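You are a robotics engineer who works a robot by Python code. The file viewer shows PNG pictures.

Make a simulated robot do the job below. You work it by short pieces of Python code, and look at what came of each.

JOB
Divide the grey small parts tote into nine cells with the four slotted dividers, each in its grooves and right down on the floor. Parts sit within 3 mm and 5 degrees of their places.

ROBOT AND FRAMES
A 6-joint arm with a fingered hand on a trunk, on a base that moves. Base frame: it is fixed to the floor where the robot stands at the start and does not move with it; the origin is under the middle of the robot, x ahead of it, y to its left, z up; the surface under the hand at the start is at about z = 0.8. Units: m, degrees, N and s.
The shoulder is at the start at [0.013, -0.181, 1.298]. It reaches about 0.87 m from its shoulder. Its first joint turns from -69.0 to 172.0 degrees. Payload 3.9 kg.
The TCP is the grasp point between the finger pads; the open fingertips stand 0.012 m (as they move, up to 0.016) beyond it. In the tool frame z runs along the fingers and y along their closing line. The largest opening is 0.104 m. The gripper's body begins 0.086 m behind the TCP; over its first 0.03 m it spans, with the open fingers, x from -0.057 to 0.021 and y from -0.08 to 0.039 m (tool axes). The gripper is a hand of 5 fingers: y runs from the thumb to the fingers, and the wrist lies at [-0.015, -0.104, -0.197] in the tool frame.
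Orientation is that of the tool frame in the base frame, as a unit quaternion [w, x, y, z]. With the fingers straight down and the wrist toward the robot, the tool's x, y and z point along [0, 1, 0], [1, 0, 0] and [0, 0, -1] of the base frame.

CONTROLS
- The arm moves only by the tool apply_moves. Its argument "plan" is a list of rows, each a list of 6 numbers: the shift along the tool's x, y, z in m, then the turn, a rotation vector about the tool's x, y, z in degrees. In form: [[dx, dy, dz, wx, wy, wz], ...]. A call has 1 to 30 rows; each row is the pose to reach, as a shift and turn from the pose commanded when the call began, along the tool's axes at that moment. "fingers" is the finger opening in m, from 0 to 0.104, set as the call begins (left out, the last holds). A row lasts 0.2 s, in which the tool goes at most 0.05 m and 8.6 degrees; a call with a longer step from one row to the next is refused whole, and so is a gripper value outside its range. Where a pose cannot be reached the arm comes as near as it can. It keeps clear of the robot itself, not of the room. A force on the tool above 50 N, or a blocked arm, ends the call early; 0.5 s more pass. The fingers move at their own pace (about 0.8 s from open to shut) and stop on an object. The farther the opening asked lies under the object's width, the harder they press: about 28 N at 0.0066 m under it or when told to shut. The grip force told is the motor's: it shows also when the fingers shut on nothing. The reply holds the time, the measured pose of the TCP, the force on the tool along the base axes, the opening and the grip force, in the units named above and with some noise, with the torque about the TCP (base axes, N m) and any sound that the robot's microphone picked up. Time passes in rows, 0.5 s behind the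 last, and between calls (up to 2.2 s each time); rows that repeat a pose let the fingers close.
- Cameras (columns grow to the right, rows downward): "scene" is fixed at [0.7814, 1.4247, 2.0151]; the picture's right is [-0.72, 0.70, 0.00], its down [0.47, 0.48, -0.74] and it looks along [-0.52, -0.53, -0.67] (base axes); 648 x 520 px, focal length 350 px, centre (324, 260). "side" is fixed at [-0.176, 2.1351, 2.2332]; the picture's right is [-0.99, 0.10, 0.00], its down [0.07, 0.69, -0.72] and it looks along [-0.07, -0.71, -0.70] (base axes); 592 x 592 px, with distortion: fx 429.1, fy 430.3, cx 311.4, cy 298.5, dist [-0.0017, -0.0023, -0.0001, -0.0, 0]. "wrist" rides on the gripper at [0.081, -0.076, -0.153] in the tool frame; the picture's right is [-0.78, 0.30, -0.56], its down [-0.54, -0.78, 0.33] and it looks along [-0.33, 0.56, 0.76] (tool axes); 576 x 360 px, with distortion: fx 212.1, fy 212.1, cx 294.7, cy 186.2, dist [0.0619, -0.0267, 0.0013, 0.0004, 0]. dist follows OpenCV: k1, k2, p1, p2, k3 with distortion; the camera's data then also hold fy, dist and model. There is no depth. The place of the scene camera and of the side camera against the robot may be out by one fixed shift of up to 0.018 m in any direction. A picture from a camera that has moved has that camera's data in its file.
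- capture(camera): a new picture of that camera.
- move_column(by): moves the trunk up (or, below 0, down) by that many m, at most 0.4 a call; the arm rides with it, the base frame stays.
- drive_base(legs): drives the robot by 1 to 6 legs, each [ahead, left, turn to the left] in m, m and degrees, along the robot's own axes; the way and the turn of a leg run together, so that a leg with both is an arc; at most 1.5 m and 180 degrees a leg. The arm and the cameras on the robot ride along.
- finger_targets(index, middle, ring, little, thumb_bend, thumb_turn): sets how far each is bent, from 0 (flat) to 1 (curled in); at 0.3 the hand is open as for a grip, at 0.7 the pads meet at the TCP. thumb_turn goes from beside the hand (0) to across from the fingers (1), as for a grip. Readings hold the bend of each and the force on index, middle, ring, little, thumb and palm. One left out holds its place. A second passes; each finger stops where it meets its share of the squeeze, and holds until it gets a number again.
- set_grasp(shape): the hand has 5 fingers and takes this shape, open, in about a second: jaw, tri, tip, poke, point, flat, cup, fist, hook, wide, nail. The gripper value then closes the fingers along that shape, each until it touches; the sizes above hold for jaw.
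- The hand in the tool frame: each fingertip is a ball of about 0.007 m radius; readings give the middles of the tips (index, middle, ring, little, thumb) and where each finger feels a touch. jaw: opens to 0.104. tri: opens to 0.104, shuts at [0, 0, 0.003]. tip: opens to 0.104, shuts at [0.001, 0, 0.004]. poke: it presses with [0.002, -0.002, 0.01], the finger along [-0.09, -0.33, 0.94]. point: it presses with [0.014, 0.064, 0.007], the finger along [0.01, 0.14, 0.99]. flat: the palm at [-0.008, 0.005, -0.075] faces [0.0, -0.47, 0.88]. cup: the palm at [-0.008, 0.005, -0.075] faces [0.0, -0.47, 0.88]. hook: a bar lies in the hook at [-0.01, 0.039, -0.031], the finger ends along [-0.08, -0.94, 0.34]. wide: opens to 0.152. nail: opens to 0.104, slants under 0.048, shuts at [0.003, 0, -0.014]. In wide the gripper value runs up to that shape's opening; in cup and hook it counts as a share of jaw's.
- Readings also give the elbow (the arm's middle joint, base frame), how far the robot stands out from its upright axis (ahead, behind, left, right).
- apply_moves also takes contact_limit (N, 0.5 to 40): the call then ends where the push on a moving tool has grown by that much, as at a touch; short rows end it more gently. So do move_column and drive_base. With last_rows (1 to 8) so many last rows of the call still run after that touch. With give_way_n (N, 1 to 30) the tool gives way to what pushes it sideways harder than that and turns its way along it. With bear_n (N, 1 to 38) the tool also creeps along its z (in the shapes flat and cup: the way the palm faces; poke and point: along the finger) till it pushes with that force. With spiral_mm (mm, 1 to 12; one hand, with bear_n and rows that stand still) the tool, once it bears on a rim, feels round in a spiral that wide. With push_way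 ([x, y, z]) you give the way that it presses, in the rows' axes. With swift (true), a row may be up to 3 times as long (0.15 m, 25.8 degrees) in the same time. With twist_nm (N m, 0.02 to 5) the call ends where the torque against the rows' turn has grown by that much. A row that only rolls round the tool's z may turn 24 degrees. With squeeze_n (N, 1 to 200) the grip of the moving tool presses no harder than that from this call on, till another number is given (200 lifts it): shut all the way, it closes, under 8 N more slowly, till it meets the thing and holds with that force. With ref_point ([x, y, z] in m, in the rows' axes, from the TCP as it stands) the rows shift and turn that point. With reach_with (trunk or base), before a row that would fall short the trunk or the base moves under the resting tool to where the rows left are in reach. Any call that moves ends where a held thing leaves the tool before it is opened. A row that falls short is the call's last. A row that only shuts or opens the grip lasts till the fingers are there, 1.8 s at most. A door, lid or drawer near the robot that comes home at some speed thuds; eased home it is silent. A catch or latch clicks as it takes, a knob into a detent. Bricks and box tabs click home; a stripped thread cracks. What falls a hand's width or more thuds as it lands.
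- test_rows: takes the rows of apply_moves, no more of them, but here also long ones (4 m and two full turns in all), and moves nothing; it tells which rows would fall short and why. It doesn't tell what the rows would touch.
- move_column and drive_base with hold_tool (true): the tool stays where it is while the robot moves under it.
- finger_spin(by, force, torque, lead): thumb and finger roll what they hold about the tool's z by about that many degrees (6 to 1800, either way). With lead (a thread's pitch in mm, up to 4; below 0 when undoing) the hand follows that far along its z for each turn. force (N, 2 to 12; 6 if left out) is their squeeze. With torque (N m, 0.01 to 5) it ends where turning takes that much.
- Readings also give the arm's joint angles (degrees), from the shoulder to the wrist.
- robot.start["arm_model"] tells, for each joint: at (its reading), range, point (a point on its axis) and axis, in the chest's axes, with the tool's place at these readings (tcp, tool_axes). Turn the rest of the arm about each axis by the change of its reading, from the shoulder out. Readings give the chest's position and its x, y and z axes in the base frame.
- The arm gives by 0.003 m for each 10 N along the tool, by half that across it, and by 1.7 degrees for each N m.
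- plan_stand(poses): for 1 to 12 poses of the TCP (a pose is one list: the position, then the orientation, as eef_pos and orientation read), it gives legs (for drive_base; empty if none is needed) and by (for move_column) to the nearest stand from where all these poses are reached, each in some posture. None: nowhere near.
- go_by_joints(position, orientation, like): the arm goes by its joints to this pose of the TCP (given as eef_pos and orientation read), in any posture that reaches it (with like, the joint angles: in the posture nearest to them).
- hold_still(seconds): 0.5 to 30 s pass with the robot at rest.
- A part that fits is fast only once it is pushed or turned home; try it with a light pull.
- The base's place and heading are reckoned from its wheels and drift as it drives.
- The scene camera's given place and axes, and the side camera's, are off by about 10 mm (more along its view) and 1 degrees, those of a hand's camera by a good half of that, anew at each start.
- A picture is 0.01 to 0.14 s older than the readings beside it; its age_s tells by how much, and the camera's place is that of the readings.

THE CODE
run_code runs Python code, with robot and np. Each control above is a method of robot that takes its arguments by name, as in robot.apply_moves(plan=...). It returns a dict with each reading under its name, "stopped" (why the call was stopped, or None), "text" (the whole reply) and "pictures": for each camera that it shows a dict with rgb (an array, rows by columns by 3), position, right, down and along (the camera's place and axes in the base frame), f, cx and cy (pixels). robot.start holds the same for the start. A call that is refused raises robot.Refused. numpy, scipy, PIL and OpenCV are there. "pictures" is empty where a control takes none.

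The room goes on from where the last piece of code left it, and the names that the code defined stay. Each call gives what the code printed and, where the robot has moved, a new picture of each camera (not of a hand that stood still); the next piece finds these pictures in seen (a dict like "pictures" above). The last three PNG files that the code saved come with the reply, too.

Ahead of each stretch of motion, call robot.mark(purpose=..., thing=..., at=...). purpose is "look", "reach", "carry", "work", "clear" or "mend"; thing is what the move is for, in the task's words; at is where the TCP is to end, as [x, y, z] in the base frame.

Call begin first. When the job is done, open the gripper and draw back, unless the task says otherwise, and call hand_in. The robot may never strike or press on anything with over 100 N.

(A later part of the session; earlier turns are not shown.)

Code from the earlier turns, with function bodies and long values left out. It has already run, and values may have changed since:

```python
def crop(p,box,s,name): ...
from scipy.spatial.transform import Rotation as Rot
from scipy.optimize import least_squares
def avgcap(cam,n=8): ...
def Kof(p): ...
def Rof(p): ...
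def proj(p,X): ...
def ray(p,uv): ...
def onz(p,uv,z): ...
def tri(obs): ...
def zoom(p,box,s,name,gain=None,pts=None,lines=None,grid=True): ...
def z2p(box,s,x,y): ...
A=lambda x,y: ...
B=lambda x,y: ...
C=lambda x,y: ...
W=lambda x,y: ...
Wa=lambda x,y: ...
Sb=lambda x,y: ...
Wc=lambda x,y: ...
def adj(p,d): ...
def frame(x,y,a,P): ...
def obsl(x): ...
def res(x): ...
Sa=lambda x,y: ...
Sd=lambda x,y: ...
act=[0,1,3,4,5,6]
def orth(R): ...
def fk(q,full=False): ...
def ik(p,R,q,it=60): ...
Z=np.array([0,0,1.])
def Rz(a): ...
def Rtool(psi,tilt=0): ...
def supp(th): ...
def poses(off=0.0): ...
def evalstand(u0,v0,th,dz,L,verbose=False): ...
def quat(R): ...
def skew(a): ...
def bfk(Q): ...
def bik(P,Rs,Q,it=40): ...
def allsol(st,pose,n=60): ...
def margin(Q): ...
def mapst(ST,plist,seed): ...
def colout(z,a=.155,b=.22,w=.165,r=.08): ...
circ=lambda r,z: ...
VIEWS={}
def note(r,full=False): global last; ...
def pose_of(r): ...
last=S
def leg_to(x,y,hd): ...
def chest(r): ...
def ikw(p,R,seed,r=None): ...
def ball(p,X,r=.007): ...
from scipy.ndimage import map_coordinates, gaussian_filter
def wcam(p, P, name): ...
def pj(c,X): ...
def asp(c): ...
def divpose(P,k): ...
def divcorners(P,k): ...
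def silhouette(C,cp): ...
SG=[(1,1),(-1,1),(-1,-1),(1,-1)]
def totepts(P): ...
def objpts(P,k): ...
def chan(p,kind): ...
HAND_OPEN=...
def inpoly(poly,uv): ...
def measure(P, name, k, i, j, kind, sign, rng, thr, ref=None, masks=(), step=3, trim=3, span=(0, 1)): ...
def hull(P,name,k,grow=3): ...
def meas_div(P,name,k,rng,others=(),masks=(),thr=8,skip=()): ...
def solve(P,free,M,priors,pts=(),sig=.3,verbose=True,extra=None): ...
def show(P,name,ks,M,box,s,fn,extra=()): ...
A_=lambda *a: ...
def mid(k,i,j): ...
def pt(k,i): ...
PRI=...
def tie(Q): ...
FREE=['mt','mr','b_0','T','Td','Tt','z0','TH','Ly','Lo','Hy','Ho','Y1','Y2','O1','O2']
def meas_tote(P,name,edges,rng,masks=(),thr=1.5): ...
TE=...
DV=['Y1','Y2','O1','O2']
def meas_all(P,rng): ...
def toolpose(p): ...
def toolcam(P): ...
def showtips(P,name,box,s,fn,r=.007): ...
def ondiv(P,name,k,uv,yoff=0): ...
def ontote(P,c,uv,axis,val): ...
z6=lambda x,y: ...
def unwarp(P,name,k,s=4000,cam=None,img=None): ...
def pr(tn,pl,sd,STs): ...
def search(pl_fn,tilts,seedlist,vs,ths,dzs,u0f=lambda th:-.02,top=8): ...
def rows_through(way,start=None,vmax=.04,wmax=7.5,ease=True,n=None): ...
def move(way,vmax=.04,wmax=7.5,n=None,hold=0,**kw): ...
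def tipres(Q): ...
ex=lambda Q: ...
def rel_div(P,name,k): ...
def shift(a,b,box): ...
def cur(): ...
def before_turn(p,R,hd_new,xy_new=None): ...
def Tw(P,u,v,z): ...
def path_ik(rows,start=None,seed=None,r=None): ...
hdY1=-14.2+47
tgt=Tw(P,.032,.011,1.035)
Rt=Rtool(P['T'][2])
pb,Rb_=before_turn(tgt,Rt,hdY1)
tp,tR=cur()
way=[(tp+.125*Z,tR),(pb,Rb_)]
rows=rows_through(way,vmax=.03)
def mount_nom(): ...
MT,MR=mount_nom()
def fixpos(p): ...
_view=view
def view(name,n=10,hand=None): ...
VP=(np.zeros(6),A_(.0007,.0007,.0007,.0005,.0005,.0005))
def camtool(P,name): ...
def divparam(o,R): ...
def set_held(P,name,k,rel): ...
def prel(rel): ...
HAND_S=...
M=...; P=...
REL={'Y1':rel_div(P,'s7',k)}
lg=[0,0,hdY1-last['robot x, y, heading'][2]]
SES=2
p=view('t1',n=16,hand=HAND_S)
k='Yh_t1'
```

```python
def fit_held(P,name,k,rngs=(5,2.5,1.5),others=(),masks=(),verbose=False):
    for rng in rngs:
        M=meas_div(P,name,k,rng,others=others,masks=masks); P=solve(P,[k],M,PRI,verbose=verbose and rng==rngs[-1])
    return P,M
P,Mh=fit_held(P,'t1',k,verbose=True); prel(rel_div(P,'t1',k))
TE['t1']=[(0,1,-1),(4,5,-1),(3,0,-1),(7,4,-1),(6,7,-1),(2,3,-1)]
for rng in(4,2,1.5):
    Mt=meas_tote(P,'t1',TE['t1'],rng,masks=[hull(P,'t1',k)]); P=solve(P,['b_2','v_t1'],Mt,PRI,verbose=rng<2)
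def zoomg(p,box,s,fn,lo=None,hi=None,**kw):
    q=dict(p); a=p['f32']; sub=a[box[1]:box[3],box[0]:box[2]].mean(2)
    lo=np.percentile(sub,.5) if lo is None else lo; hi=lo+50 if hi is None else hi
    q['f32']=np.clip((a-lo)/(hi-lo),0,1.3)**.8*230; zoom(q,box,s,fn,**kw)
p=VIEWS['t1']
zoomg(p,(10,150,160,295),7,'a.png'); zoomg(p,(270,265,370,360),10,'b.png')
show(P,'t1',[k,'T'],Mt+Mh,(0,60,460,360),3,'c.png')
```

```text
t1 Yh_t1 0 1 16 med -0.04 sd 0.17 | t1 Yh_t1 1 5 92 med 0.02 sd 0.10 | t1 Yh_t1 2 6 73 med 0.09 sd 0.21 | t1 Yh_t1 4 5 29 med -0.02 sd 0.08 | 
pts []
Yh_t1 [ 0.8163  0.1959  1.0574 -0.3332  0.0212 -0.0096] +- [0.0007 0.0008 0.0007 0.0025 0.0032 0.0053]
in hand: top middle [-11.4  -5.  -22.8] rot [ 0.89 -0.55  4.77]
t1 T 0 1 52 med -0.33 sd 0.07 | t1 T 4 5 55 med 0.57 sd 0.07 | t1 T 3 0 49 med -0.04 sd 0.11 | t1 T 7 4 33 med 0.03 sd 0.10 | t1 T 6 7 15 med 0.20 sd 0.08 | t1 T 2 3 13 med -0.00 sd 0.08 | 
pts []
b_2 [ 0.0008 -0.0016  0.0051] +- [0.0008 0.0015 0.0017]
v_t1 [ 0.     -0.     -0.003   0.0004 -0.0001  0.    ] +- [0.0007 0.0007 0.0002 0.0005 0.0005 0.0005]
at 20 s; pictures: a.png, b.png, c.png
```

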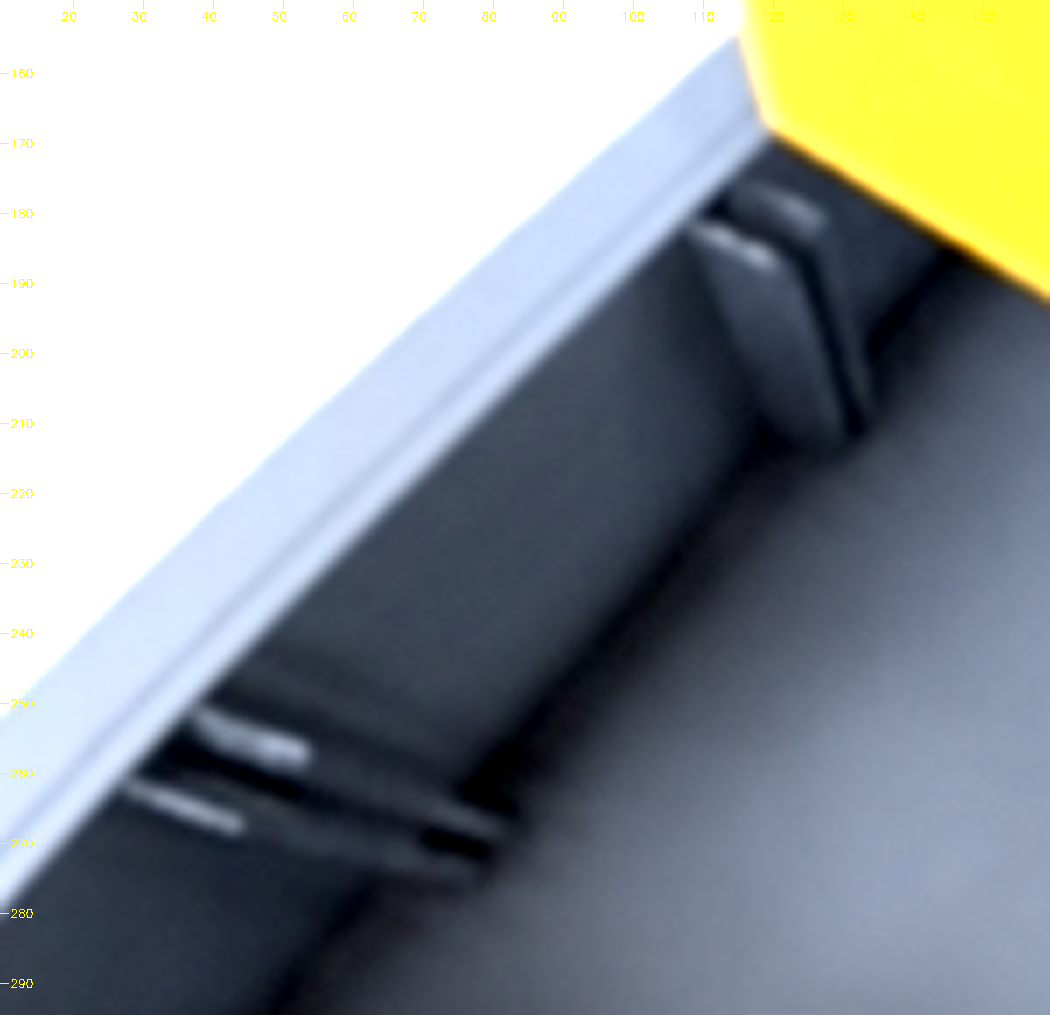

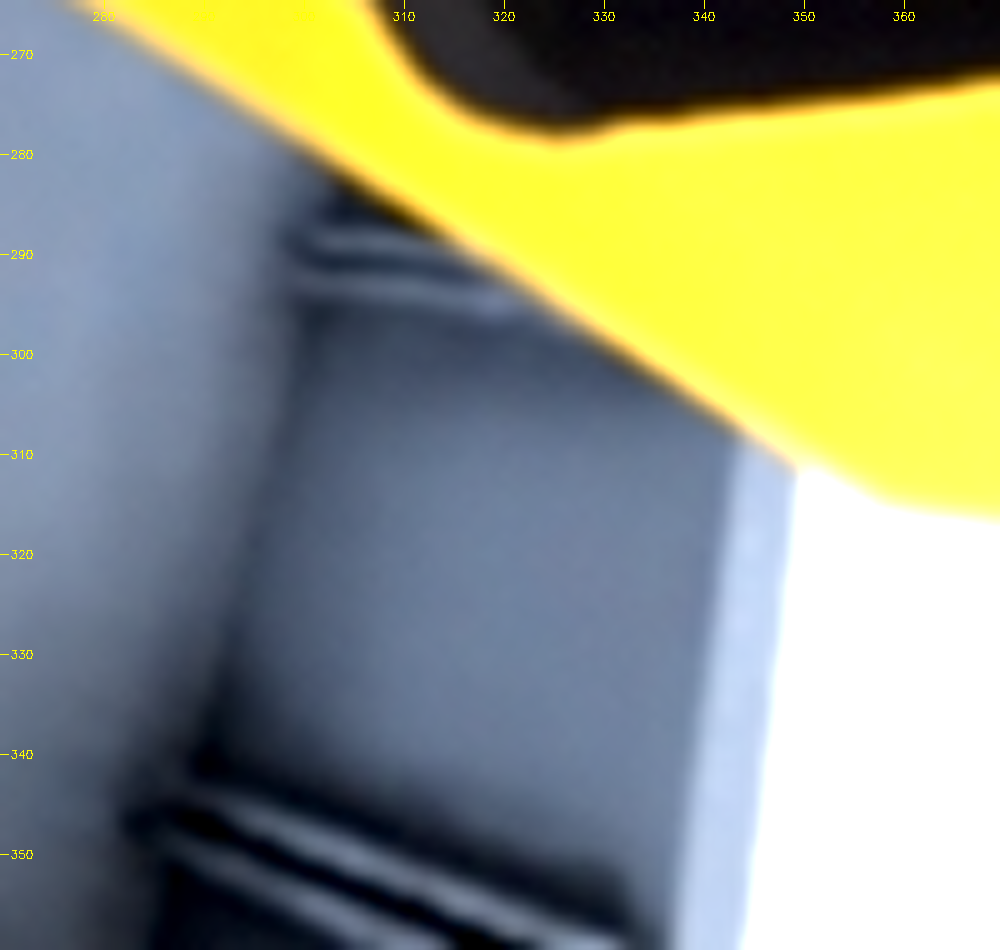

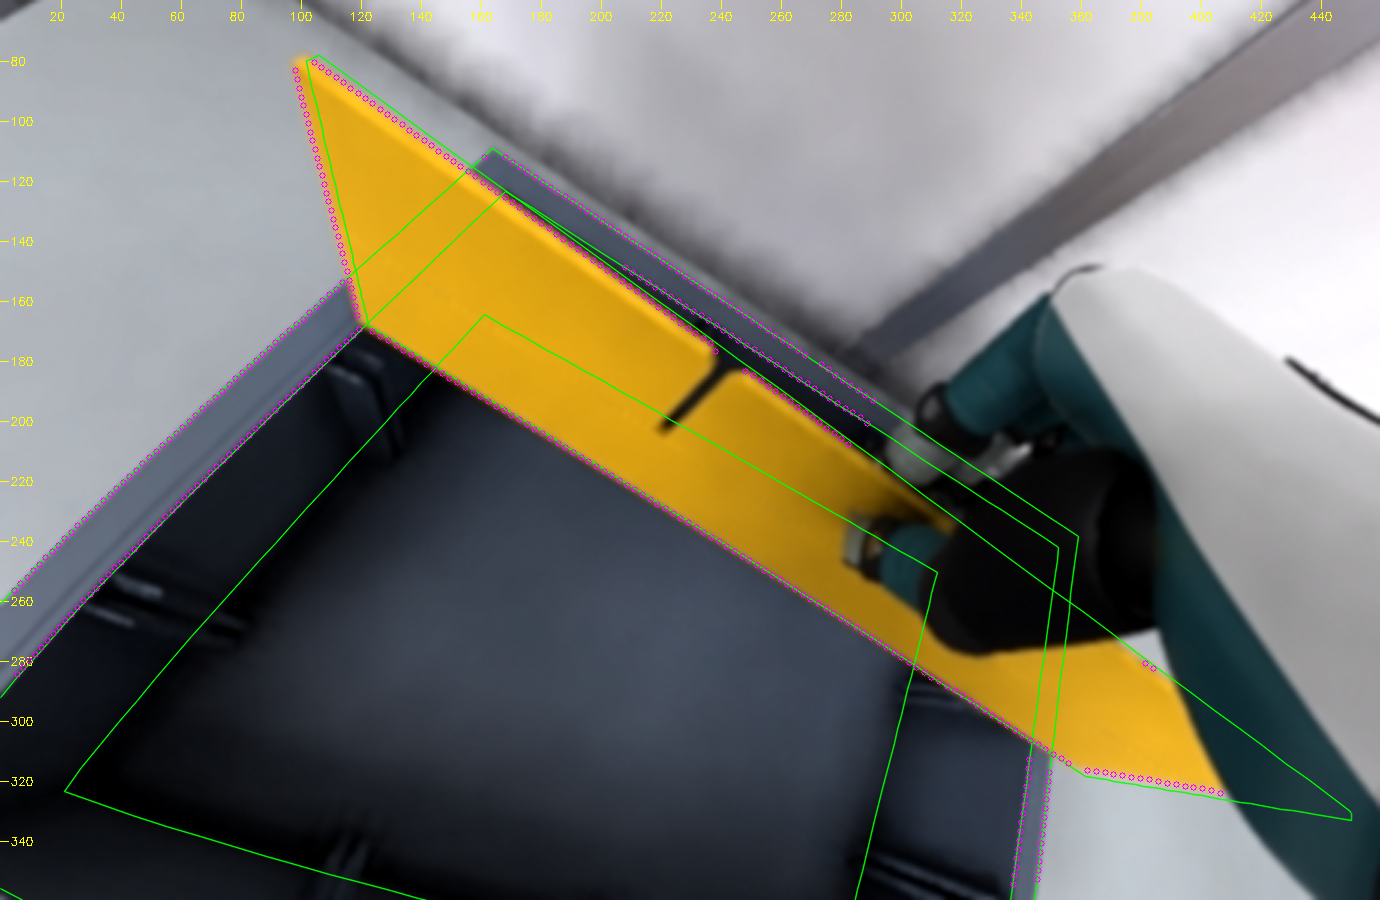

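```python
_divpose=divpose
def divpose(P,k):
    if '_' in k:
        tp,tR=camtool(P,k.split('_')[1]); d=P[k]; return tp+tR@d[:3],tR@Rot.from_rotvec(d[3:]).as_matrix()
    d=P[k]; return d[:3],Rtool(d[3])@Rot.from_rotvec([d[4],d[5],0]).as_matrix()
def set_held(P,name,k,rel):
    P[k]=np.r_[rel[0],Rot.from_matrix(rel[1]).as_rotvec()]; PRI[k]=(P[k].copy(),A_(.02,.02,.02,.1,.1,.1))
def held(P,k): return P[k][:3].copy(),Rot.from_rotvec(P[k][3:]).as_matrix()
set_held(P,'s7','Yh_s7',REL['Y1']); set_held(P,'t1','Yh_t1',(A_(-.0114,-.005,-.0228),Rot.from_rotvec(np.radians([.89,-.55,4.77])).as_matrix()))
GI={}
def totelocal(P):
    hw,hl,rw,bw,bl,lip=P['Td']; H=P['TH'][0]
    L=[(a*hw,b*hl,H) for a,b in SG]+[(a*(hw-rw),b*(hl-rw),H) for a,b in SG]+[(a*bw,b*bl,0) for a,b in SG]+[(a*hw,b*hl,H-lip) for a,b in SG]+[(a*(bw+P['Tt'][0]),b*(bl+P['Tt'][0]),H) for a,b in SG]
    hs,hf,dr,zr=P['rib']; dft=P['tap'][0]/P['Hy'][0]
    for gi,g in enumerate(P['G']):
        for sd in(1,-1):
            half=(hl if gi<2 else hw)-rw
            f=lambda c,d,z:((c,sd*(half-dft*(H-z)-d),z) if gi<2 else (sd*(half-dft*(H-z)-d),c,z))
            for s in(1,-1):
                GI['top',gi,sd,s]=(len(L),len(L)+1); L+=[f(g+s*hs,0,H-zr),f(g+s*hs,dr,H-zr)]
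                GI['front',gi,sd,s]=(len(L),len(L)+1); L+=[f(g+s*hf,dr,H-zr-.018),f(g+s*hf,dr,.008)]
    return np.array(L)
def totepts(P): return frame(*P['T'],totelocal(P)+[0,0,P['z0'][0]])
P['G']=A_(.031,-.056,.074,-.035); P['rib']=A_(.0045,.0035,.012,.003); PRI['G']=(P['G'].copy(),.005); PRI['rib']=(P['rib'].copy(),A_(.002,.002,.002,.003)); totepts(P)
def meas_ridge(P,name,key,rng=1.5,masks=(),thr=.4,trim=2,step=2):
    p=VIEWS[name]; c=wcam(p,P,name); X=totepts(P); i,j=GI[key]; a,b=X[i],X[j]
    ts=np.linspace(0,1,60); uv=pj(c,a+ts[:,None]*(b-a)); s=np.r_[0,np.cumsum(np.linalg.norm(np.diff(uv,axis=0),axis=1))]
    if s[-1]<2*trim: return None
    t=np.interp(np.arange(trim,s[-1]-trim+1e-6,step),s,ts); XX=a+t[:,None]*(b-a); uv=pj(c,XX); d=pj(c,XX+1e-2*(b-a))-uv; n=np.c_[-d[:,1],d[:,0]]; n/=np.linalg.norm(n,axis=1)[:,None]
    ok=(uv[:,0]>3)&(uv[:,0]<572)&(uv[:,1]>3)&(uv[:,1]<356)
    for m in list(masks)+[p.get('hand',HAND_OPEN)]: ok&=~inpoly(m,uv)
    if not ok.any(): return None
    t,uv,n=t[ok],uv[ok],n[ok]; off=np.arange(-rng-1.25,rng+1.26,.25); im=chan(p,'lum'); tg=np.c_[-n[:,1],n[:,0]]; g=0
    for w in(-1,0,1):
        pts=uv[:,None]+off[None,:,None]*n[:,None]+w*tg[:,None]; g=g+map_coordinates(im,[pts[...,1],pts[...,0]],order=3,mode='nearest')/3
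    g=2*g[:,5:-5]-g[:,10:]-g[:,:-10]; of=off[5:-5]; m=g.argmax(1); r=np.arange(len(m)); ok=(m>0)&(m<g.shape[1]-1)&(g[r,m]>thr); m=np.clip(m,1,g.shape[1]-2)
    den=g[r,m-1]-2*g[r,m]+g[r,m+1]; o=of[m]+.125*(g[r,m-1]-g[r,m+1])/np.where(den<0,den,-1e9)
    if not ok.any(): return None
    return dict(name=name,k='T',i=i,j=j,t=t[ok],uv=(uv+o[:,None]*n)[ok],n=n[ok],kind='ridge')
def riblines(P,keys): X=totepts(P); return [X[list(GI[k])] for k in keys]
za=lambda x,y:z2p((10,150),7,x,y); zb=lambda x,y:z2p((270,265),10,x,y)
G_=lambda key,e:(lambda Q:totepts(Q)[GI[key][e]])
RP=[('t1',G_(('top',0,1,-1),0),za(693,226),1),('t1',G_(('top',0,1,-1),1),za(775,263),1),('t1',G_(('top',0,1,1),0),za(742,187),1),('t1',G_(('top',0,1,1),1),za(824,219),1),
('t1',G_(('top',1,1,-1),0),za(125,783),1),('t1',G_(('top',1,1,-1),1),za(243,828),1),('t1',G_(('top',1,1,1),0),za(192,713),1),('t1',G_(('top',1,1,1),1),za(308,752),1),
('t1',G_(('front',0,-1,1),1),zb(325,235),2),('t1',G_(('front',0,-1,-1),1),zb(315,284),2),('t1',G_(('front',1,-1,1),1),zb(200,795),2),('t1',G_(('front',1,-1,-1),1),zb(190,850),2)]
HELD={'s7':'Yh_s7','t1':'Yh_t1'}
RACK={'start':DV,'s1':DV,'s2':DV,'s3':['Y1','Y2'],'s4':['Y1','Y2'],'s7':['Y2','O1']}
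TE['s7']=[]; RK={}; INT={}
def meas_view(P,n,rng):
    hs=[hull(P,n,HELD[n])] if n in HELD else []; ins=INT.get(n,[]); hi=[hull(P,n,k_) for k_ in ins]
    M=meas_tote(P,n,TE.get(n,[]),rng,masks=hs+hi)
    for k_ in RACK.get(n,[]): M+=meas_div(P,n,k_,rng,others=RACK[n],masks=hs)
    for k_ in ins: M+=[m for m in meas_div(P,n,k_,rng,others=ins,masks=hs)]
    if n in HELD: M+=meas_div(P,n,HELD[n],rng,others=RACK.get(n,[])+ins)
    for key in RK.get(n,[]):
        m=meas_ridge(P,n,key,min(rng,1.5),masks=hs+hi)
        if m: M.append(m)
    return M
VN=['start','s1','s2','s3','s4','s7','t1']
def touchres(Q):
    r=[]
    for n,k_ in HELD.items():
        if n not in VN: continue
        o,R=held(Q,k_); tch=VIEWS[n]['rd']['touch']; pts=[t for t in(tch[0],tch[1]) if t is not None and not isinstance(t,str)]
        r.append(((np.mean(pts,0)+np.array(tch[4]))/2-o)@R[:,1]/.001)
    return np.array(r)
print(VIEWS['t1']['rd']['touch'])
ex=lambda Q:np.r_[tie(Q),tipres(Q),touchres(Q)]
def freeall(): return FREE+['th','tap','eb','df','G','rib']+['b_%d'%s for s in sorted({VIEWS[n]['ses'] for n in VN}) if s>1]+['v_'+n for n in VN]+[HELD[n] for n in VN if n in HELD]
M=[m for n in VN for m in meas_view(P,n,2.5)]; P=solve(P,freeall(),M,PRI,RP,extra=ex,verbose=False)
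RK['t1']=[('top',g,1,s) for g in(0,1) for s in(1,-1)]+[('front',g,-1,s) for g in(0,1) for s in(1,-1)]
M=[m for n in VN for m in meas_view(P,n,1.5)]; P=solve(P,freeall(),M,PRI,RP,extra=ex); print(tipres(P).round(1),touchres(P).round(1))
allr=riblines(P,[k_ for k_ in GI])
c=wcam(VIEWS['t1'],P,'t1'); ln=[pj(c,L) for L in allr]
zoomg(VIEWS['t1'],(10,150,160,360),5,'a.png',lines=ln); zoomg(VIEWS['t1'],(270,265,370,360),10,'b.png',lines=ln)
c=wcam(VIEWS['s1'],P,'s1'); zoomg(VIEWS['s1'],(130,0,310,150),6,'c.png',lines=[pj(c,L) for L in allr])
```

```text
[[0.0071, 0.0005, 0.0038], [-0.0109, -0.0019, 0.003], [-0.0274, -0.003, 0.0005], [-0.0412, -0.0044, -0.0122], [0.0022, -0.0034, 0.0029]]
start T 2 3 35 med 0.08 sd 0.11 | start T 6 7 32 med -0.08 sd 0.13 | start T 5 6 6 med -0.21 sd 0.08 | start T 1 2 9 med 0.01 sd 0.11 | start T 9 10 31 med -0.12 sd 0.11 | start T 10 11 26 med 0.18 sd 0.28 | start T 11 19 9 med -0.06 sd 0.07 | start T 10 18 10 med -0.04 sd 0.12 | start Y1 1 5 39 med 0.03 sd 0.15 | start Y1 2 6 55 med -0.12 sd 0.23 | start Y1 4 5 10 med -0.02 sd 0.09 | start Y2 1 5 40 med 0.06 sd 0.12 | start Y2 2 6 63 med 0.02 sd 0.22 | start Y2 4 5 10 med 0.09 sd 0.04 | start O1 0 1 5 med -0.08 sd 0.15 | start O1 1 5 38 med 0.04 sd 0.41 | start O1 2 6 54 med 0.23 sd 0.16 | start O1 4 5 6 med -0.03 sd 0.03 | start O2 0 4 58 med 0.03 sd 0.17 | start O2 3 7 49 med -0.06 sd 0.92 | start O2 6 7 8 med -0.12 sd 0.18 | s1 T 1 2 64 med 0.22 sd 0.12 | s1 T 5 6 58 med -0.07 sd 0.13 | s1 T 6 7 21 med -0.11 sd 0.21 | s1 T 3 0 21 med 0.12 sd 0.08 | s1 T 7 4 7 med -0.09 sd 0.06 | s1 T 9 10 66 med -0.09 sd 0.11 | s1 T 9 17 6 med -0.08 sd 0.06 | s1 Y1 1 5 5 med -0.01 sd 0.11 | s1 Y1 6 7 7 med -0.04 sd 0.09 | s1 Y2 1 5 9 med -0.01 sd 0.16 | s1 Y2 6 7 8 med -0.07 sd 0.14 | s1 O1 0 1 12 med 0.18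 sd 0.28 | s1 O1 1 5 3 med -0.00 sd 0.38 | s1 O1 2 6 12 med -0.22 sd 0.13 | s1 O1 6 7 5 med 0.11 sd 0.05 | s1 O2 0 1 8 med -0.05 sd 0.06 | s1 O2 1 5 20 med -0.10 sd 0.20 | s1 O2 2 6 31 med -0.01 sd 0.23 | s2 T 2 3 40 med 0.01 sd 0.08 | s2 T 6 7 28 med -0.01 sd 0.12 | s2 T 10 11 37 med 0.18 sd 0.54 | s2 T 10 18 15 med 0.09 sd 0.31 | s2 T 11 19 11 med 0.04 sd 0.23 | s2 T 9 10 9 med -0.07 sd 0.13 | s2 Y1 1 5 47 med 0.04 sd 0.16 | s2 Y1 2 6 65 med 0.14 sd 0.21 | s2 Y1 4 5 9 med 0.05 sd 0.09 | s2 Y2 0 1 14 med -0.08 sd 0.24 | s2 Y2 1 5 67 med 0.08 sd 0.14 | s2 Y2 2 6 85 med 0.15 sd 0.22 | s2 Y2 4 5 9 med -0.17 sd 0.31 | s2 O1 0 4 6 med 0.05 sd 0.03 | s2 O1 3 7 1 med -1.43 sd 0.00 | s2 O1 6 7 9 med 0.00 sd 0.14 | s3 Y1 0 1 18 med 0.08 sd 0.14 | s3 Y1 1 5 47 med 0.15 sd 0.13 | s3 Y1 2 6 84 med 0.07 sd 0.11 | s3 Y1 4 5 17 med 0.03 sd 0.08 | s3 Y2 0 1 4 med -0.07 sd 0.10 | s3 Y2 1 5 92 med 0.21 sd 0.20 | s3 Y2 2 6 125 med 0.12 sd 0.23 | s3 Y2 4 5 19 med -0.11 sd 0.18 | s4 Y1 0 1 12 med -0.05 sd 0.08 | s4 Y1 1 5 51 med -0.16 sd 0.14 | s4 Y1 2 6 72 med -0.03 sd 0.15 | s4 Y1 4 5 28 med 0.00 sd 0.08 | s4 Y2 1 5 104 med 0.01 sd 0.14 | s4 Y2 2 6 129 med 0.01 sd 0.23 | s4 Y2 4 5 12 med 0.02 sd 0.07 | s7 Y2 0 4 44 med 0.20 sd 0.36 | s7 Y2 3 7 36 med 0.12 sd 0.13 | s7 O1 0 4 14 med -0.03 sd 0.08 | s7 O1 2 3 12 med 0.04 sd 0.14 | s7 Yh_s7 0 1 16 med 0.00 sd 0.17 | s7 Yh_s7 1 5 84 med -0.03 sd 0.16 | s7 Yh_s7 2 6 71 med 0.01 sd 0.09 | s7 Yh_s7 4 5 28 med -0.00 sd 0.03 | t1 T 0 1 52 med -0.18 sd 0.08 | t1 T 4 5 54 med 0.25 sd 0.08 | t1 T 3 0 49 med 0.08 sd 0.09 | t1 T 7 4 45 med -0.09 sd 0.12 | t1 T 6 7 15 med -0.01 sd 0.09 | t1 T 2 3 14 med -0.04 sd 0.09 | t1 Yh_t1 0 1 16 med -0.02 sd 0.17 | t1 Yh_t1 1 5 92 med -0.00 sd 0.09 | t1 Yh_t1 2 6 72 med 0.05 sd 0.20 | t1 Yh_t1 4 5 28 med -0.02 sd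 0.07 | t1 T 20 21 5 med 0.01 sd 0.08 | t1 T 24 25 5 med 0.12 sd 0.10 | t1 T 36 37 7 med -0.06 sd 0.18 | t1 T 40 41 7 med -0.06 sd 0.07 | t1 T 30 31 5 med -0.11 sd 0.12 | t1 T 34 35 10 med 0.11 sd 0.14 | t1 T 46 47 17 med 0.04 sd 0.07 | t1 T 50 51 9 med -0.12 sd 0.08 | 
pts [[-0.1, -0.4], [0.0, 0.1], [-0.5, -1.2], [-0.7, 0.1], [0.5, 0.1], [-1.0, -0.4], [0.4, 0.1], [-1.0, 0.4], [-3.6, 0.2], [-3.7, -0.8], [-5.2, -2.1], [-5.6, -2.4]]
mt [ 0.0007 -0.0029  0.0016] +- [0.0004 0.0005 0.0011]
mr [0.0091 0.004  0.0109] +- [0.0017 0.0015 0.0021]
b_0 [ 0.0027 -0.0013  0.0084] +- [0.0009 0.001  0.0008]
T [ 0.7991  0.2037 -0.2494] +- [0.0016 0.0015 0.0027]
Td [0.1363 0.1873 0.0143 0.1177 0.1693 0.006 ] +- [0.0005 0.0006 0.0001 0.0004 0.0005 0.005 ]
Tt [0.0076] +- [0.0005]
z0 [0.7981] +- [0.0013]
TH [0.1149] +- [0.0006]
Ly [0.1704] +- [0.0007]
Lo [0.121] +- [0.0004]
Hy [0.1044] +- [0.0007]
Ho [0.1035] +- [0.001]
Y1 [ 4.945e-01 -2.446e-01  9.100e-01 -2.468e-01 -7.000e-04  1.000e-03] +- [0.0005 0.0008 0.001  0.0027 0.0021 0.002 ]
Y2 [ 0.4269 -0.2277  0.9101 -0.2469  0.0036 -0.0014] +- [0.0006 0.0008 0.001  0.0025 0.0016 0.0022]
O1 [ 0.3587 -0.2114  0.91   -0.2471  0.0055  0.0038] +- [0.0006 0.0007 0.001  0.0027 0.0024 0.0021]
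O2 [ 2.905e-01 -1.937e-01  9.101e-01 -2.454e-01  1.210e-02  2.000e-04] +- [0.0008 0.0016 0.0011 0.0027 0.0023 0.003 ]
th [0.003] +- [0.0001]
tap [0.0068] +- [0.0003]
eb [-0.0174] +- [0.0763]
df [-0.0022] +- [0.0018]
G [ 0.029  -0.0565  0.074  -0.035 ] +- [0.0004 0.0005 0.005  0.005 ]
rib [0.0044 0.0036 0.0114 0.0026] +- [0.0001 0.0001 0.0005 0.0008]
b_2 [0.0009 0.0012 0.0043] +- [0.0017 0.0019 0.0014]
v_start [ 0.     -0.      0.0003 -0.0002 -0.0003  0.    ] +- [0.0007 0.0007 0.0004 0.0005 0.0005 0.0005]
v_s1 [-0.     -0.0001  0.0009  0.0001  0.0004  0.0003] +- [0.0006 0.0006 0.0004 0.0005 0.0005 0.0005]
v_s2 [-0.0003 -0.0001 -0.0006  0.0002 -0.0002 -0.0003] +- [0.0004 0.0004 0.0004 0.0005 0.0004 0.0004]
v_s3 [ 0.0002  0.0001 -0.0001 -0.0001 -0.0004  0.0002] +- [0.0004 0.0004 0.0004 0.0005 0.0005 0.0004]
v_s4 [-0.0002  0.0002  0.0001  0.0002  0.0004 -0.0002] +- [0.0004 0.0004 0.0004 0.0005 0.0005 0.0004]
v_s7 [ 0.0003 -0.     -0.0001 -0.      0.0001 -0.0001] +- [0.0006 0.0006 0.0006 0.0005 0.0005 0.0005]
v_t1 [ 0.      0.     -0.0005  0.0001  0.      0.    ] +- [0.0007 0.0007 0.0006 0.0005 0.0005 0.0005]
Yh_s7 [-0.0117 -0.0043 -0.0207  0.0089 -0.0216  0.0954] +- [0.0011 0.0006 0.001  0.0038 0.005  0.0034]
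Yh_t1 [-0.0113 -0.0035 -0.0208  0.0134 -0.0103  0.0843] +- [0.0011 0.0006 0.001  0.0039 0.0052 0.0034]
[-0.7 -0.2  0.8  0.4  0.9  1.  -0.6 -0.3 -0.4 -0.   0.   0. ] [0.7 0.8]
at 20 s; pictures: a.png, b.png, c.png
```

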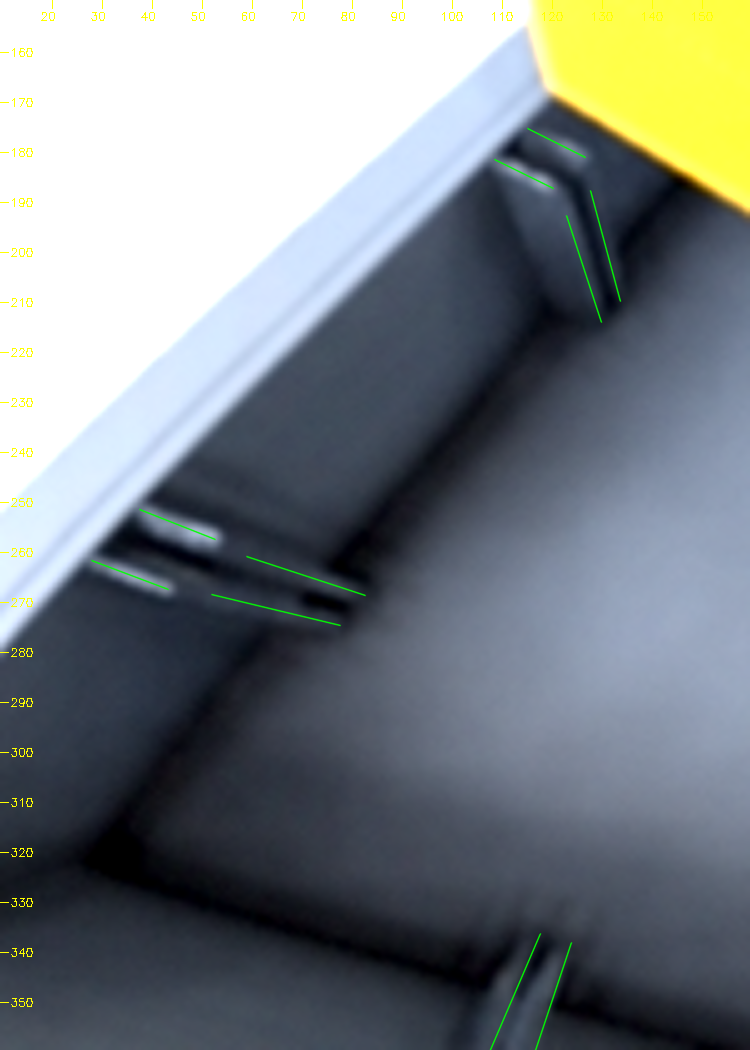

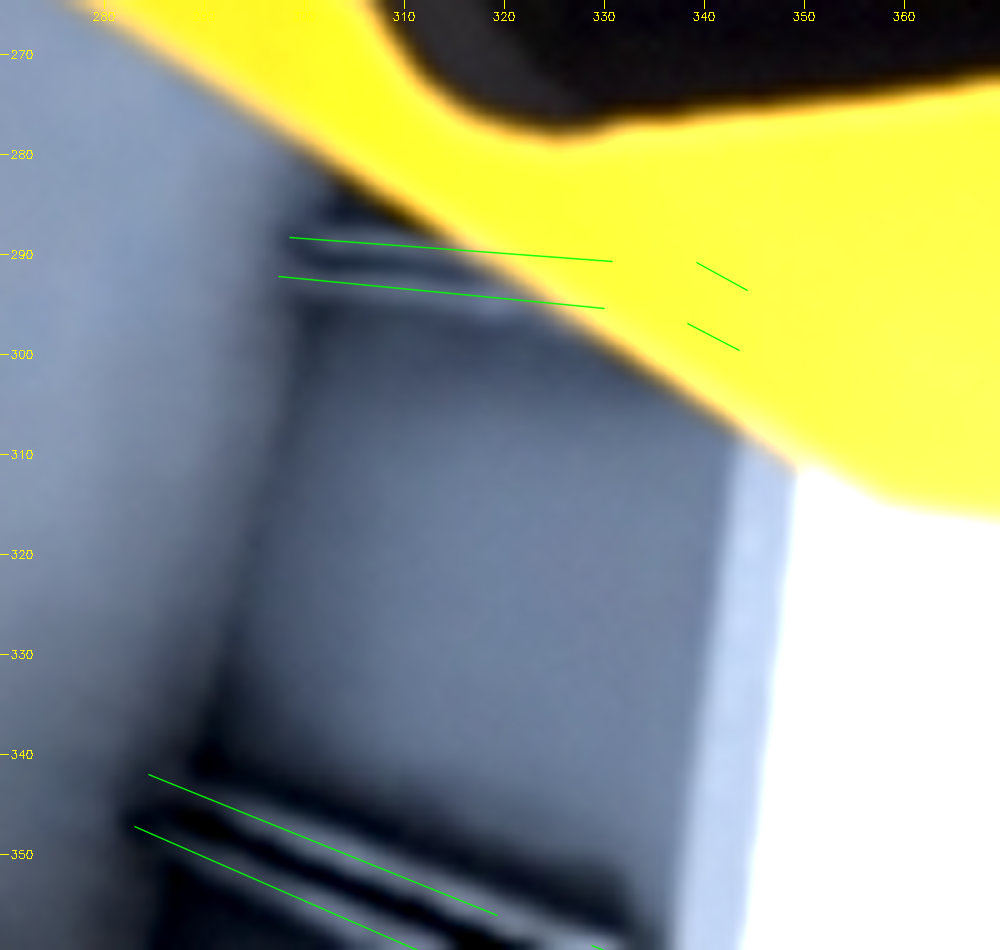

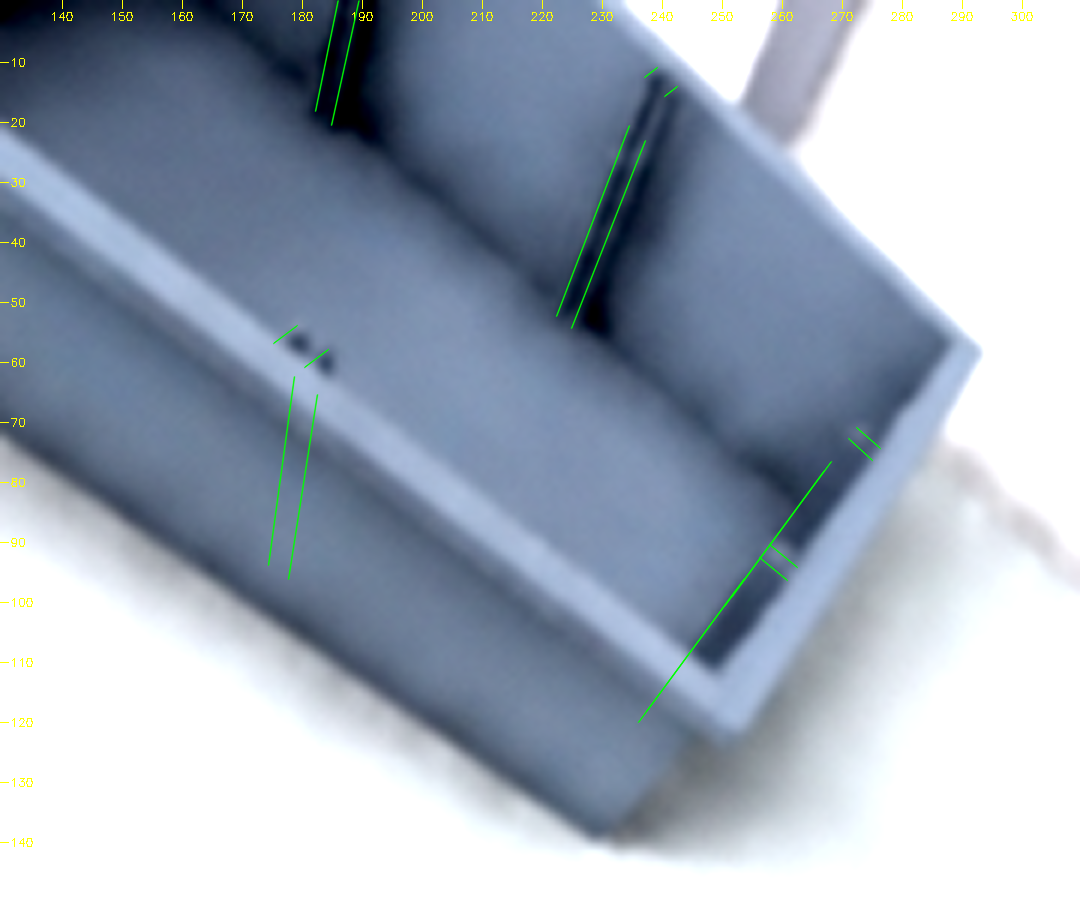

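```python
def groove_pose(P,gi,ztop,psi=0):
    g=P['G'][gi]; o=Tw(P,g,0,ztop) if gi<2 else Tw(P,0,g,ztop); return o,Rtool(P['T'][2]+np.radians(psi))
def tool_for(dp,rel): R=dp[1]@rel[1].T; return dp[0]-R@rel[0],R
def rim(P): return P['z0'][0]+P['TH'][0]
def report(P,k,gi,psi=0):
    X=divcorners(P,k); o,R=groove_pose(P,gi,rim(P),psi); L=(X-o)@R*1000; m=lambda i,j:((L[i]+L[j])/2).round(1)
    print(k,'[along, across, below rim] mm: bottom +x',m(5,7),'bottom -x',m(1,3),'top +x',m(4,6),'top -x',m(0,2))
def div_rows(P,name,gi,hs,psi=0,**kw):
    """hs: heights of the divider's bottom over the rim"""
    k=HELD[name]; Hh=P['Hy'][0] if 'Y' in k else P['Ho'][0]
    way=[tool_for(groove_pose(P,gi,rim(P)+h+Hh,psi),held(P,k)) for h in hs]
    return rows_through(way,start=camtool(P,name),**kw)
def look(name,prev,kk,te,rk,ins=(),n=12,verbose=False,hand=None,rngs=(4,2,1.5)):
    global P
    p=view(name,n,HAND_S if hand is None else hand); k=kk+'h_'+name; HELD[name]=k; set_held(P,name,k,held(P,HELD[prev])); TE[name]=te; RK[name]=rk; INT[name]=list(ins)
    P,Mh=fit_held(P,name,k,others=ins); b='b_%d'%SES
    PRI['v_'+name]=(np.zeros(6),A_(.002,.002,.002,.001,.001,.001))
    for rng in rngs:
        M=meas_view(P,name,rng); P=solve(P,['v_'+name,k],M,PRI,verbose=verbose and rng==rngs[-1])
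    PRI['v_'+name]=VP; prel(held(P,k)); print('view corr',(P['v_'+name]*1000).round(1)); return M
report(P,'Yh_t1',0)
rows=div_rows(P,'t1',0,[.005],vmax=.015,wmax=2.5); print(np.round(rows,4))
note(robot.apply_moves(plan=rows))
M=look('t2','t1','Y',TE['t1'],RK['t1'],verbose=True); report(P,HELD['t2'],0)
def show2(name,fn1='a.png'):
    c=wcam(VIEWS[name],P,name); show(P,name,[HELD[name],'T'],M,(0,60,460,360),3,fn1,extra=riblines(P,RK[name]))
show2('t2'); zoomg(VIEWS['t2'],(70,130,170,230),9,'b.png',hi=130); zoomg(VIEWS['t2'],(290,260,400,360),9,'c.png',hi=130)
```

```text
Yh_t1 [along, across, below rim] mm: bottom +x [163.6   2.4 -35.8] bottom -x [-162.5  -23.9  -39.1] top +x [ 171.2    5.1 -140.1] top -x [-168.3  -22.3 -143.6]
[[-2.0000e-04  1.4000e-03  5.4000e-03 -1.8570e-01  8.4100e-02 -7.6990e-01]
 [-5.0000e-04  4.1000e-03  1.6100e-02 -5.5720e-01  2.5240e-01 -2.3096e+00]
 [-9.0000e-04  6.9000e-03  2.6800e-02 -9.2870e-01  4.2070e-01 -3.8494e+00]
 [-1.1000e-03  8.3000e-03  3.2200e-02 -1.1145e+00  5.0480e-01 -4.6192e+00]]
{'time_s': 21.5, 'eef_pos': [0.8321, 0.2035, 1.0018], 'orientation': [-0.001, 0.765, 0.644, 0.009], 'wrist_force': [-1.2, 0.2, -1.8], 'wrist_torque': [0.06, 0.0, -0.01], 'opening': 0.0001, 'finger_force': 28.3, 'finger forces': [19.5, 3.4, 1.8, 1.4, 26.1, 0.0], 'joint angles': [36.5, 33.1, 0.0, 74.2, 9.0, -79.7, 31.4], 'robot x, y, heading': [0.071, 0.3567, 32.9], 'stopped': None}
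t2 T 0 1 52 med -0.22 sd 0.11 | t2 T 4 5 51 med 0.20 sd 0.08 | t2 T 3 0 16 med 0.94 sd 0.66 | t2 T 7 4 46 med -0.12 sd 0.09 | t2 T 6 7 12 med 0.09 sd 0.05 | t2 T 2 3 11 med -0.11 sd 0.11 | t2 Yh_t2 0 1 17 med -0.03 sd 0.23 | t2 Yh_t2 1 5 92 med -0.01 sd 0.09 | t2 Yh_t2 2 6 73 med 0.10 sd 0.22 | t2 Yh_t2 4 5 28 med -0.01 sd 0.09 | t2 T 20 21 1 med -0.81 sd 0.00 | t2 T 24 25 6 med -0.11 sd 0.13 | t2 T 36 37 7 med 0.19 sd 0.09 | t2 T 40 41 8 med -0.10 sd 0.04 | t2 T 30 31 15 med -0.02 sd 0.06 | t2 T 34 35 18 med -0.01 sd 0.11 | 
pts []
v_t2 [-0.0008 -0.0011  0.0007  0.      0.0005 -0.0007] +- [0.0002 0.0003 0.0002 0.0008 0.0009 0.0004]
Yh_t2 [-0.0117 -0.0041 -0.0209  0.0112 -0.0074  0.099 ] +- [0.0009 0.0005 0.0006 0.0032 0.005  0.0025]
in hand: top middle [-11.7  -4.1 -20.9] rot [ 0.64 -0.42  5.67]
view corr [-0.8 -1.1  0.7  0.   0.5 -0.7]
Yh_t2 [along, across, below rim] mm: bottom +x [163.3   2.5  -6.4] bottom -x [-163.8   -3.3   -4.2] top +x [ 169.4    2.8 -110.8] top -x [-171.2   -3.3 -108.5]
at 22 s; pictures: scene, wrist, side, a.png, b.png, c.png
```

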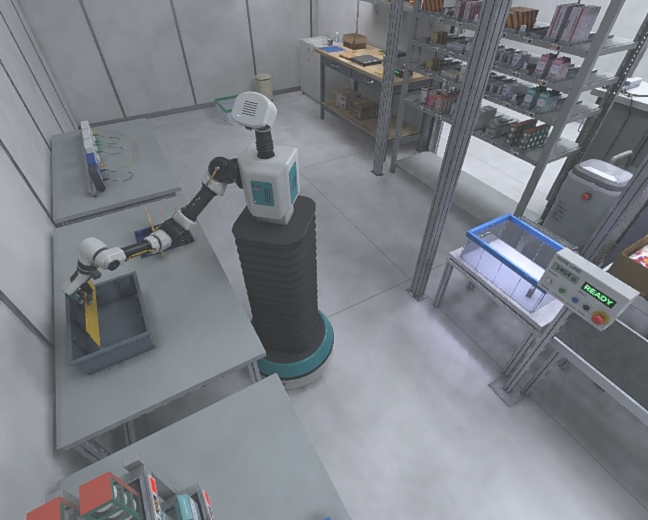

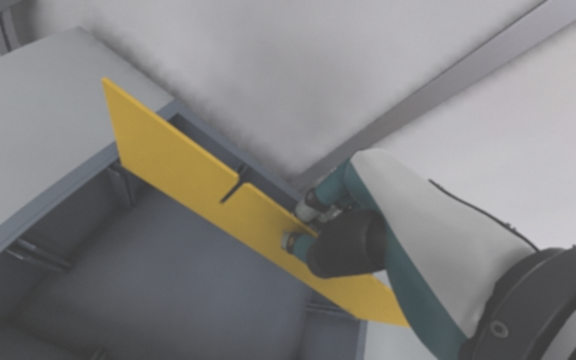

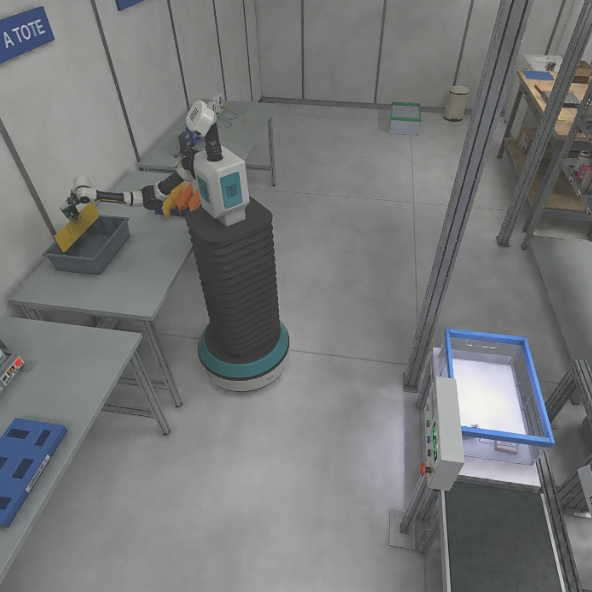

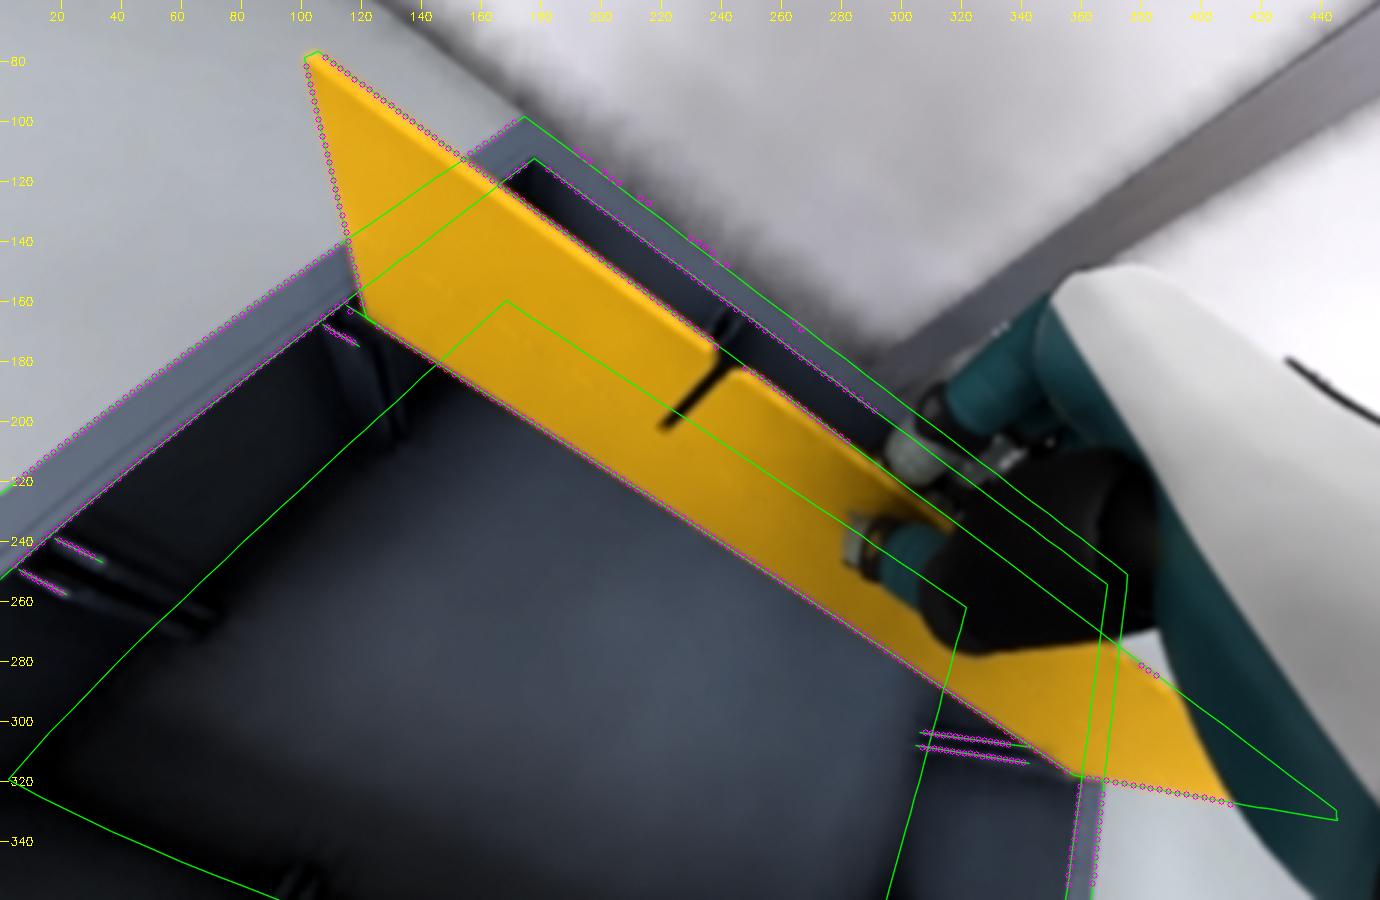

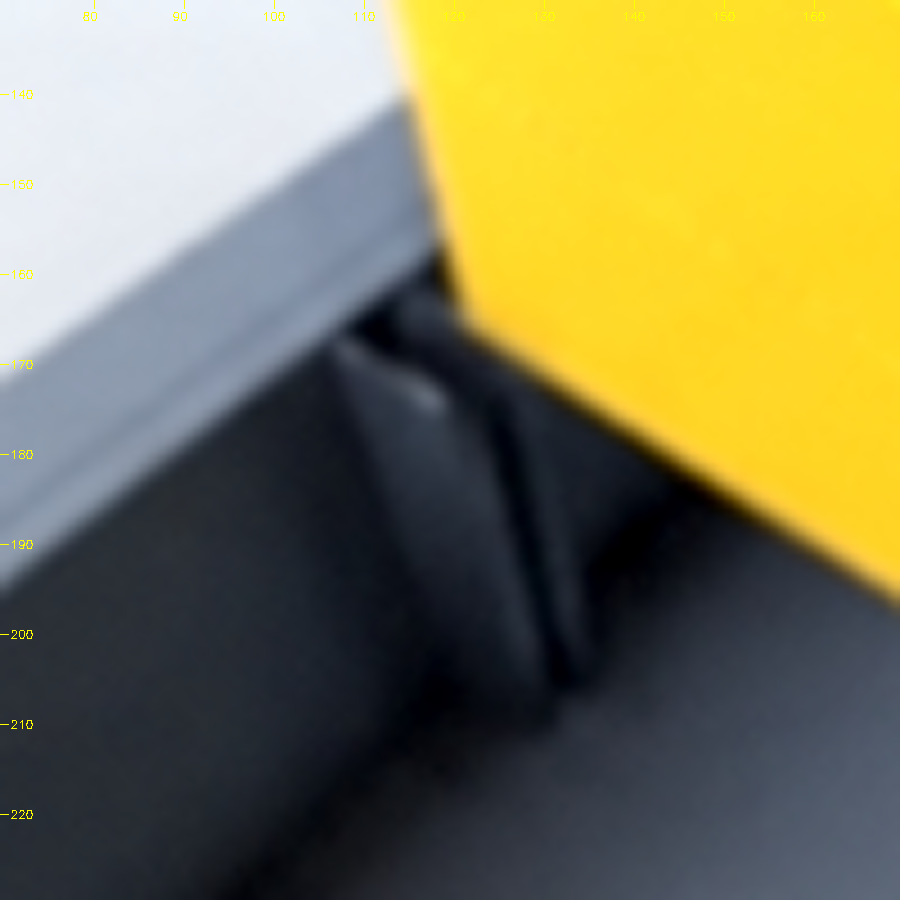

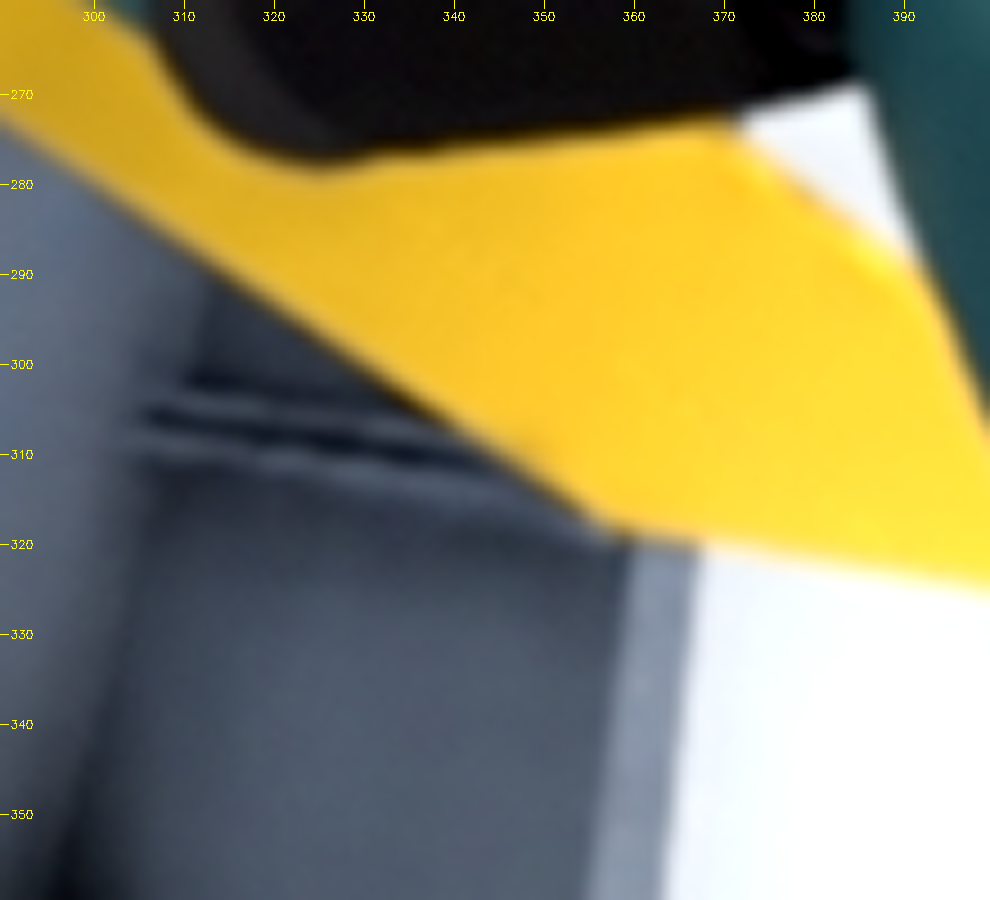

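```python
TE_Y=[(0,1,-1),(4,5,-1),(7,4,-1),(6,7,-1),(2,3,-1)]; TE['t2']=TE_Y
r1=div_rows(P,'t2',0,[.002],n=2); r2=[div_rows(P,'t2',0,[h],n=1)[0] for h in(-.003,-.008,-.013,-.018,-.022)]
print(np.round(r1+r2,4))
note(robot.apply_moves(plan=r1+r2,contact_limit=4))
M=look('t3','t2','Y',TE_Y,RK['t1']); report(P,HELD['t3'],0)
zoomg(VIEWS['t3'],(70,120,170,220),9,'b.png',hi=130); zoomg(VIEWS['t3'],(290,260,400,360),9,'c.png',hi=130)
```

```text
[[ 4.000e-04  0.000e+00  1.700e-03 -2.320e-02 -1.926e-01 -5.110e-01]
 [ 8.000e-04  1.000e-04  3.400e-03 -4.640e-02 -3.853e-01 -1.022e+00]
 [ 7.000e-04  0.000e+00  8.400e-03 -4.640e-02 -3.853e-01 -1.022e+00]
 [ 6.000e-04 -0.000e+00  1.340e-02 -4.640e-02 -3.853e-01 -1.022e+00]
 [ 6.000e-04 -1.000e-04  1.840e-02 -4.640e-02 -3.853e-01 -1.022e+00]
 [ 5.000e-04 -1.000e-04  2.340e-02 -4.640e-02 -3.853e-01 -1.022e+00]
 [ 5.000e-04 -2.000e-04  2.740e-02 -4.640e-02 -3.853e-01 -1.022e+00]]
{'time_s': 23.3, 'eef_pos': [0.8297, 0.2041, 0.9736], 'orientation': [0.002, 0.76, 0.65, 0.004], 'wrist_force': [0.4, -0.2, -1.4], 'wrist_torque': [0.06, 0.0, 0.03], 'opening': 0.0001, 'finger_force': 27.9, 'finger forces': [19.3, 3.5, 1.9, 1.5, 26.0, 0.0], 'joint angles': [34.7, 32.1, 0.0, 72.2, 8.3, -76.0, 30.9], 'robot x, y, heading': [0.071, 0.3567, 32.9], 'stopped': None}
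in hand: top middle [-11.5  -4.  -20.9] rot [ 0.49 -0.48  5.6 ]
view corr [ 0.  -0.8  0.5  0.9 -0.3 -0.4]
Yh_t3 [along, across, below rim] mm: bottom +x [163.4  -0.8  22.9] bottom -x [-163.7   -0.5   21.4] top +x [170.7  -1.1 -81.5] top -x [-170.    -0.8  -83. ]
at 23 s; pictures: scene, wrist, side, b.png, c.png
```

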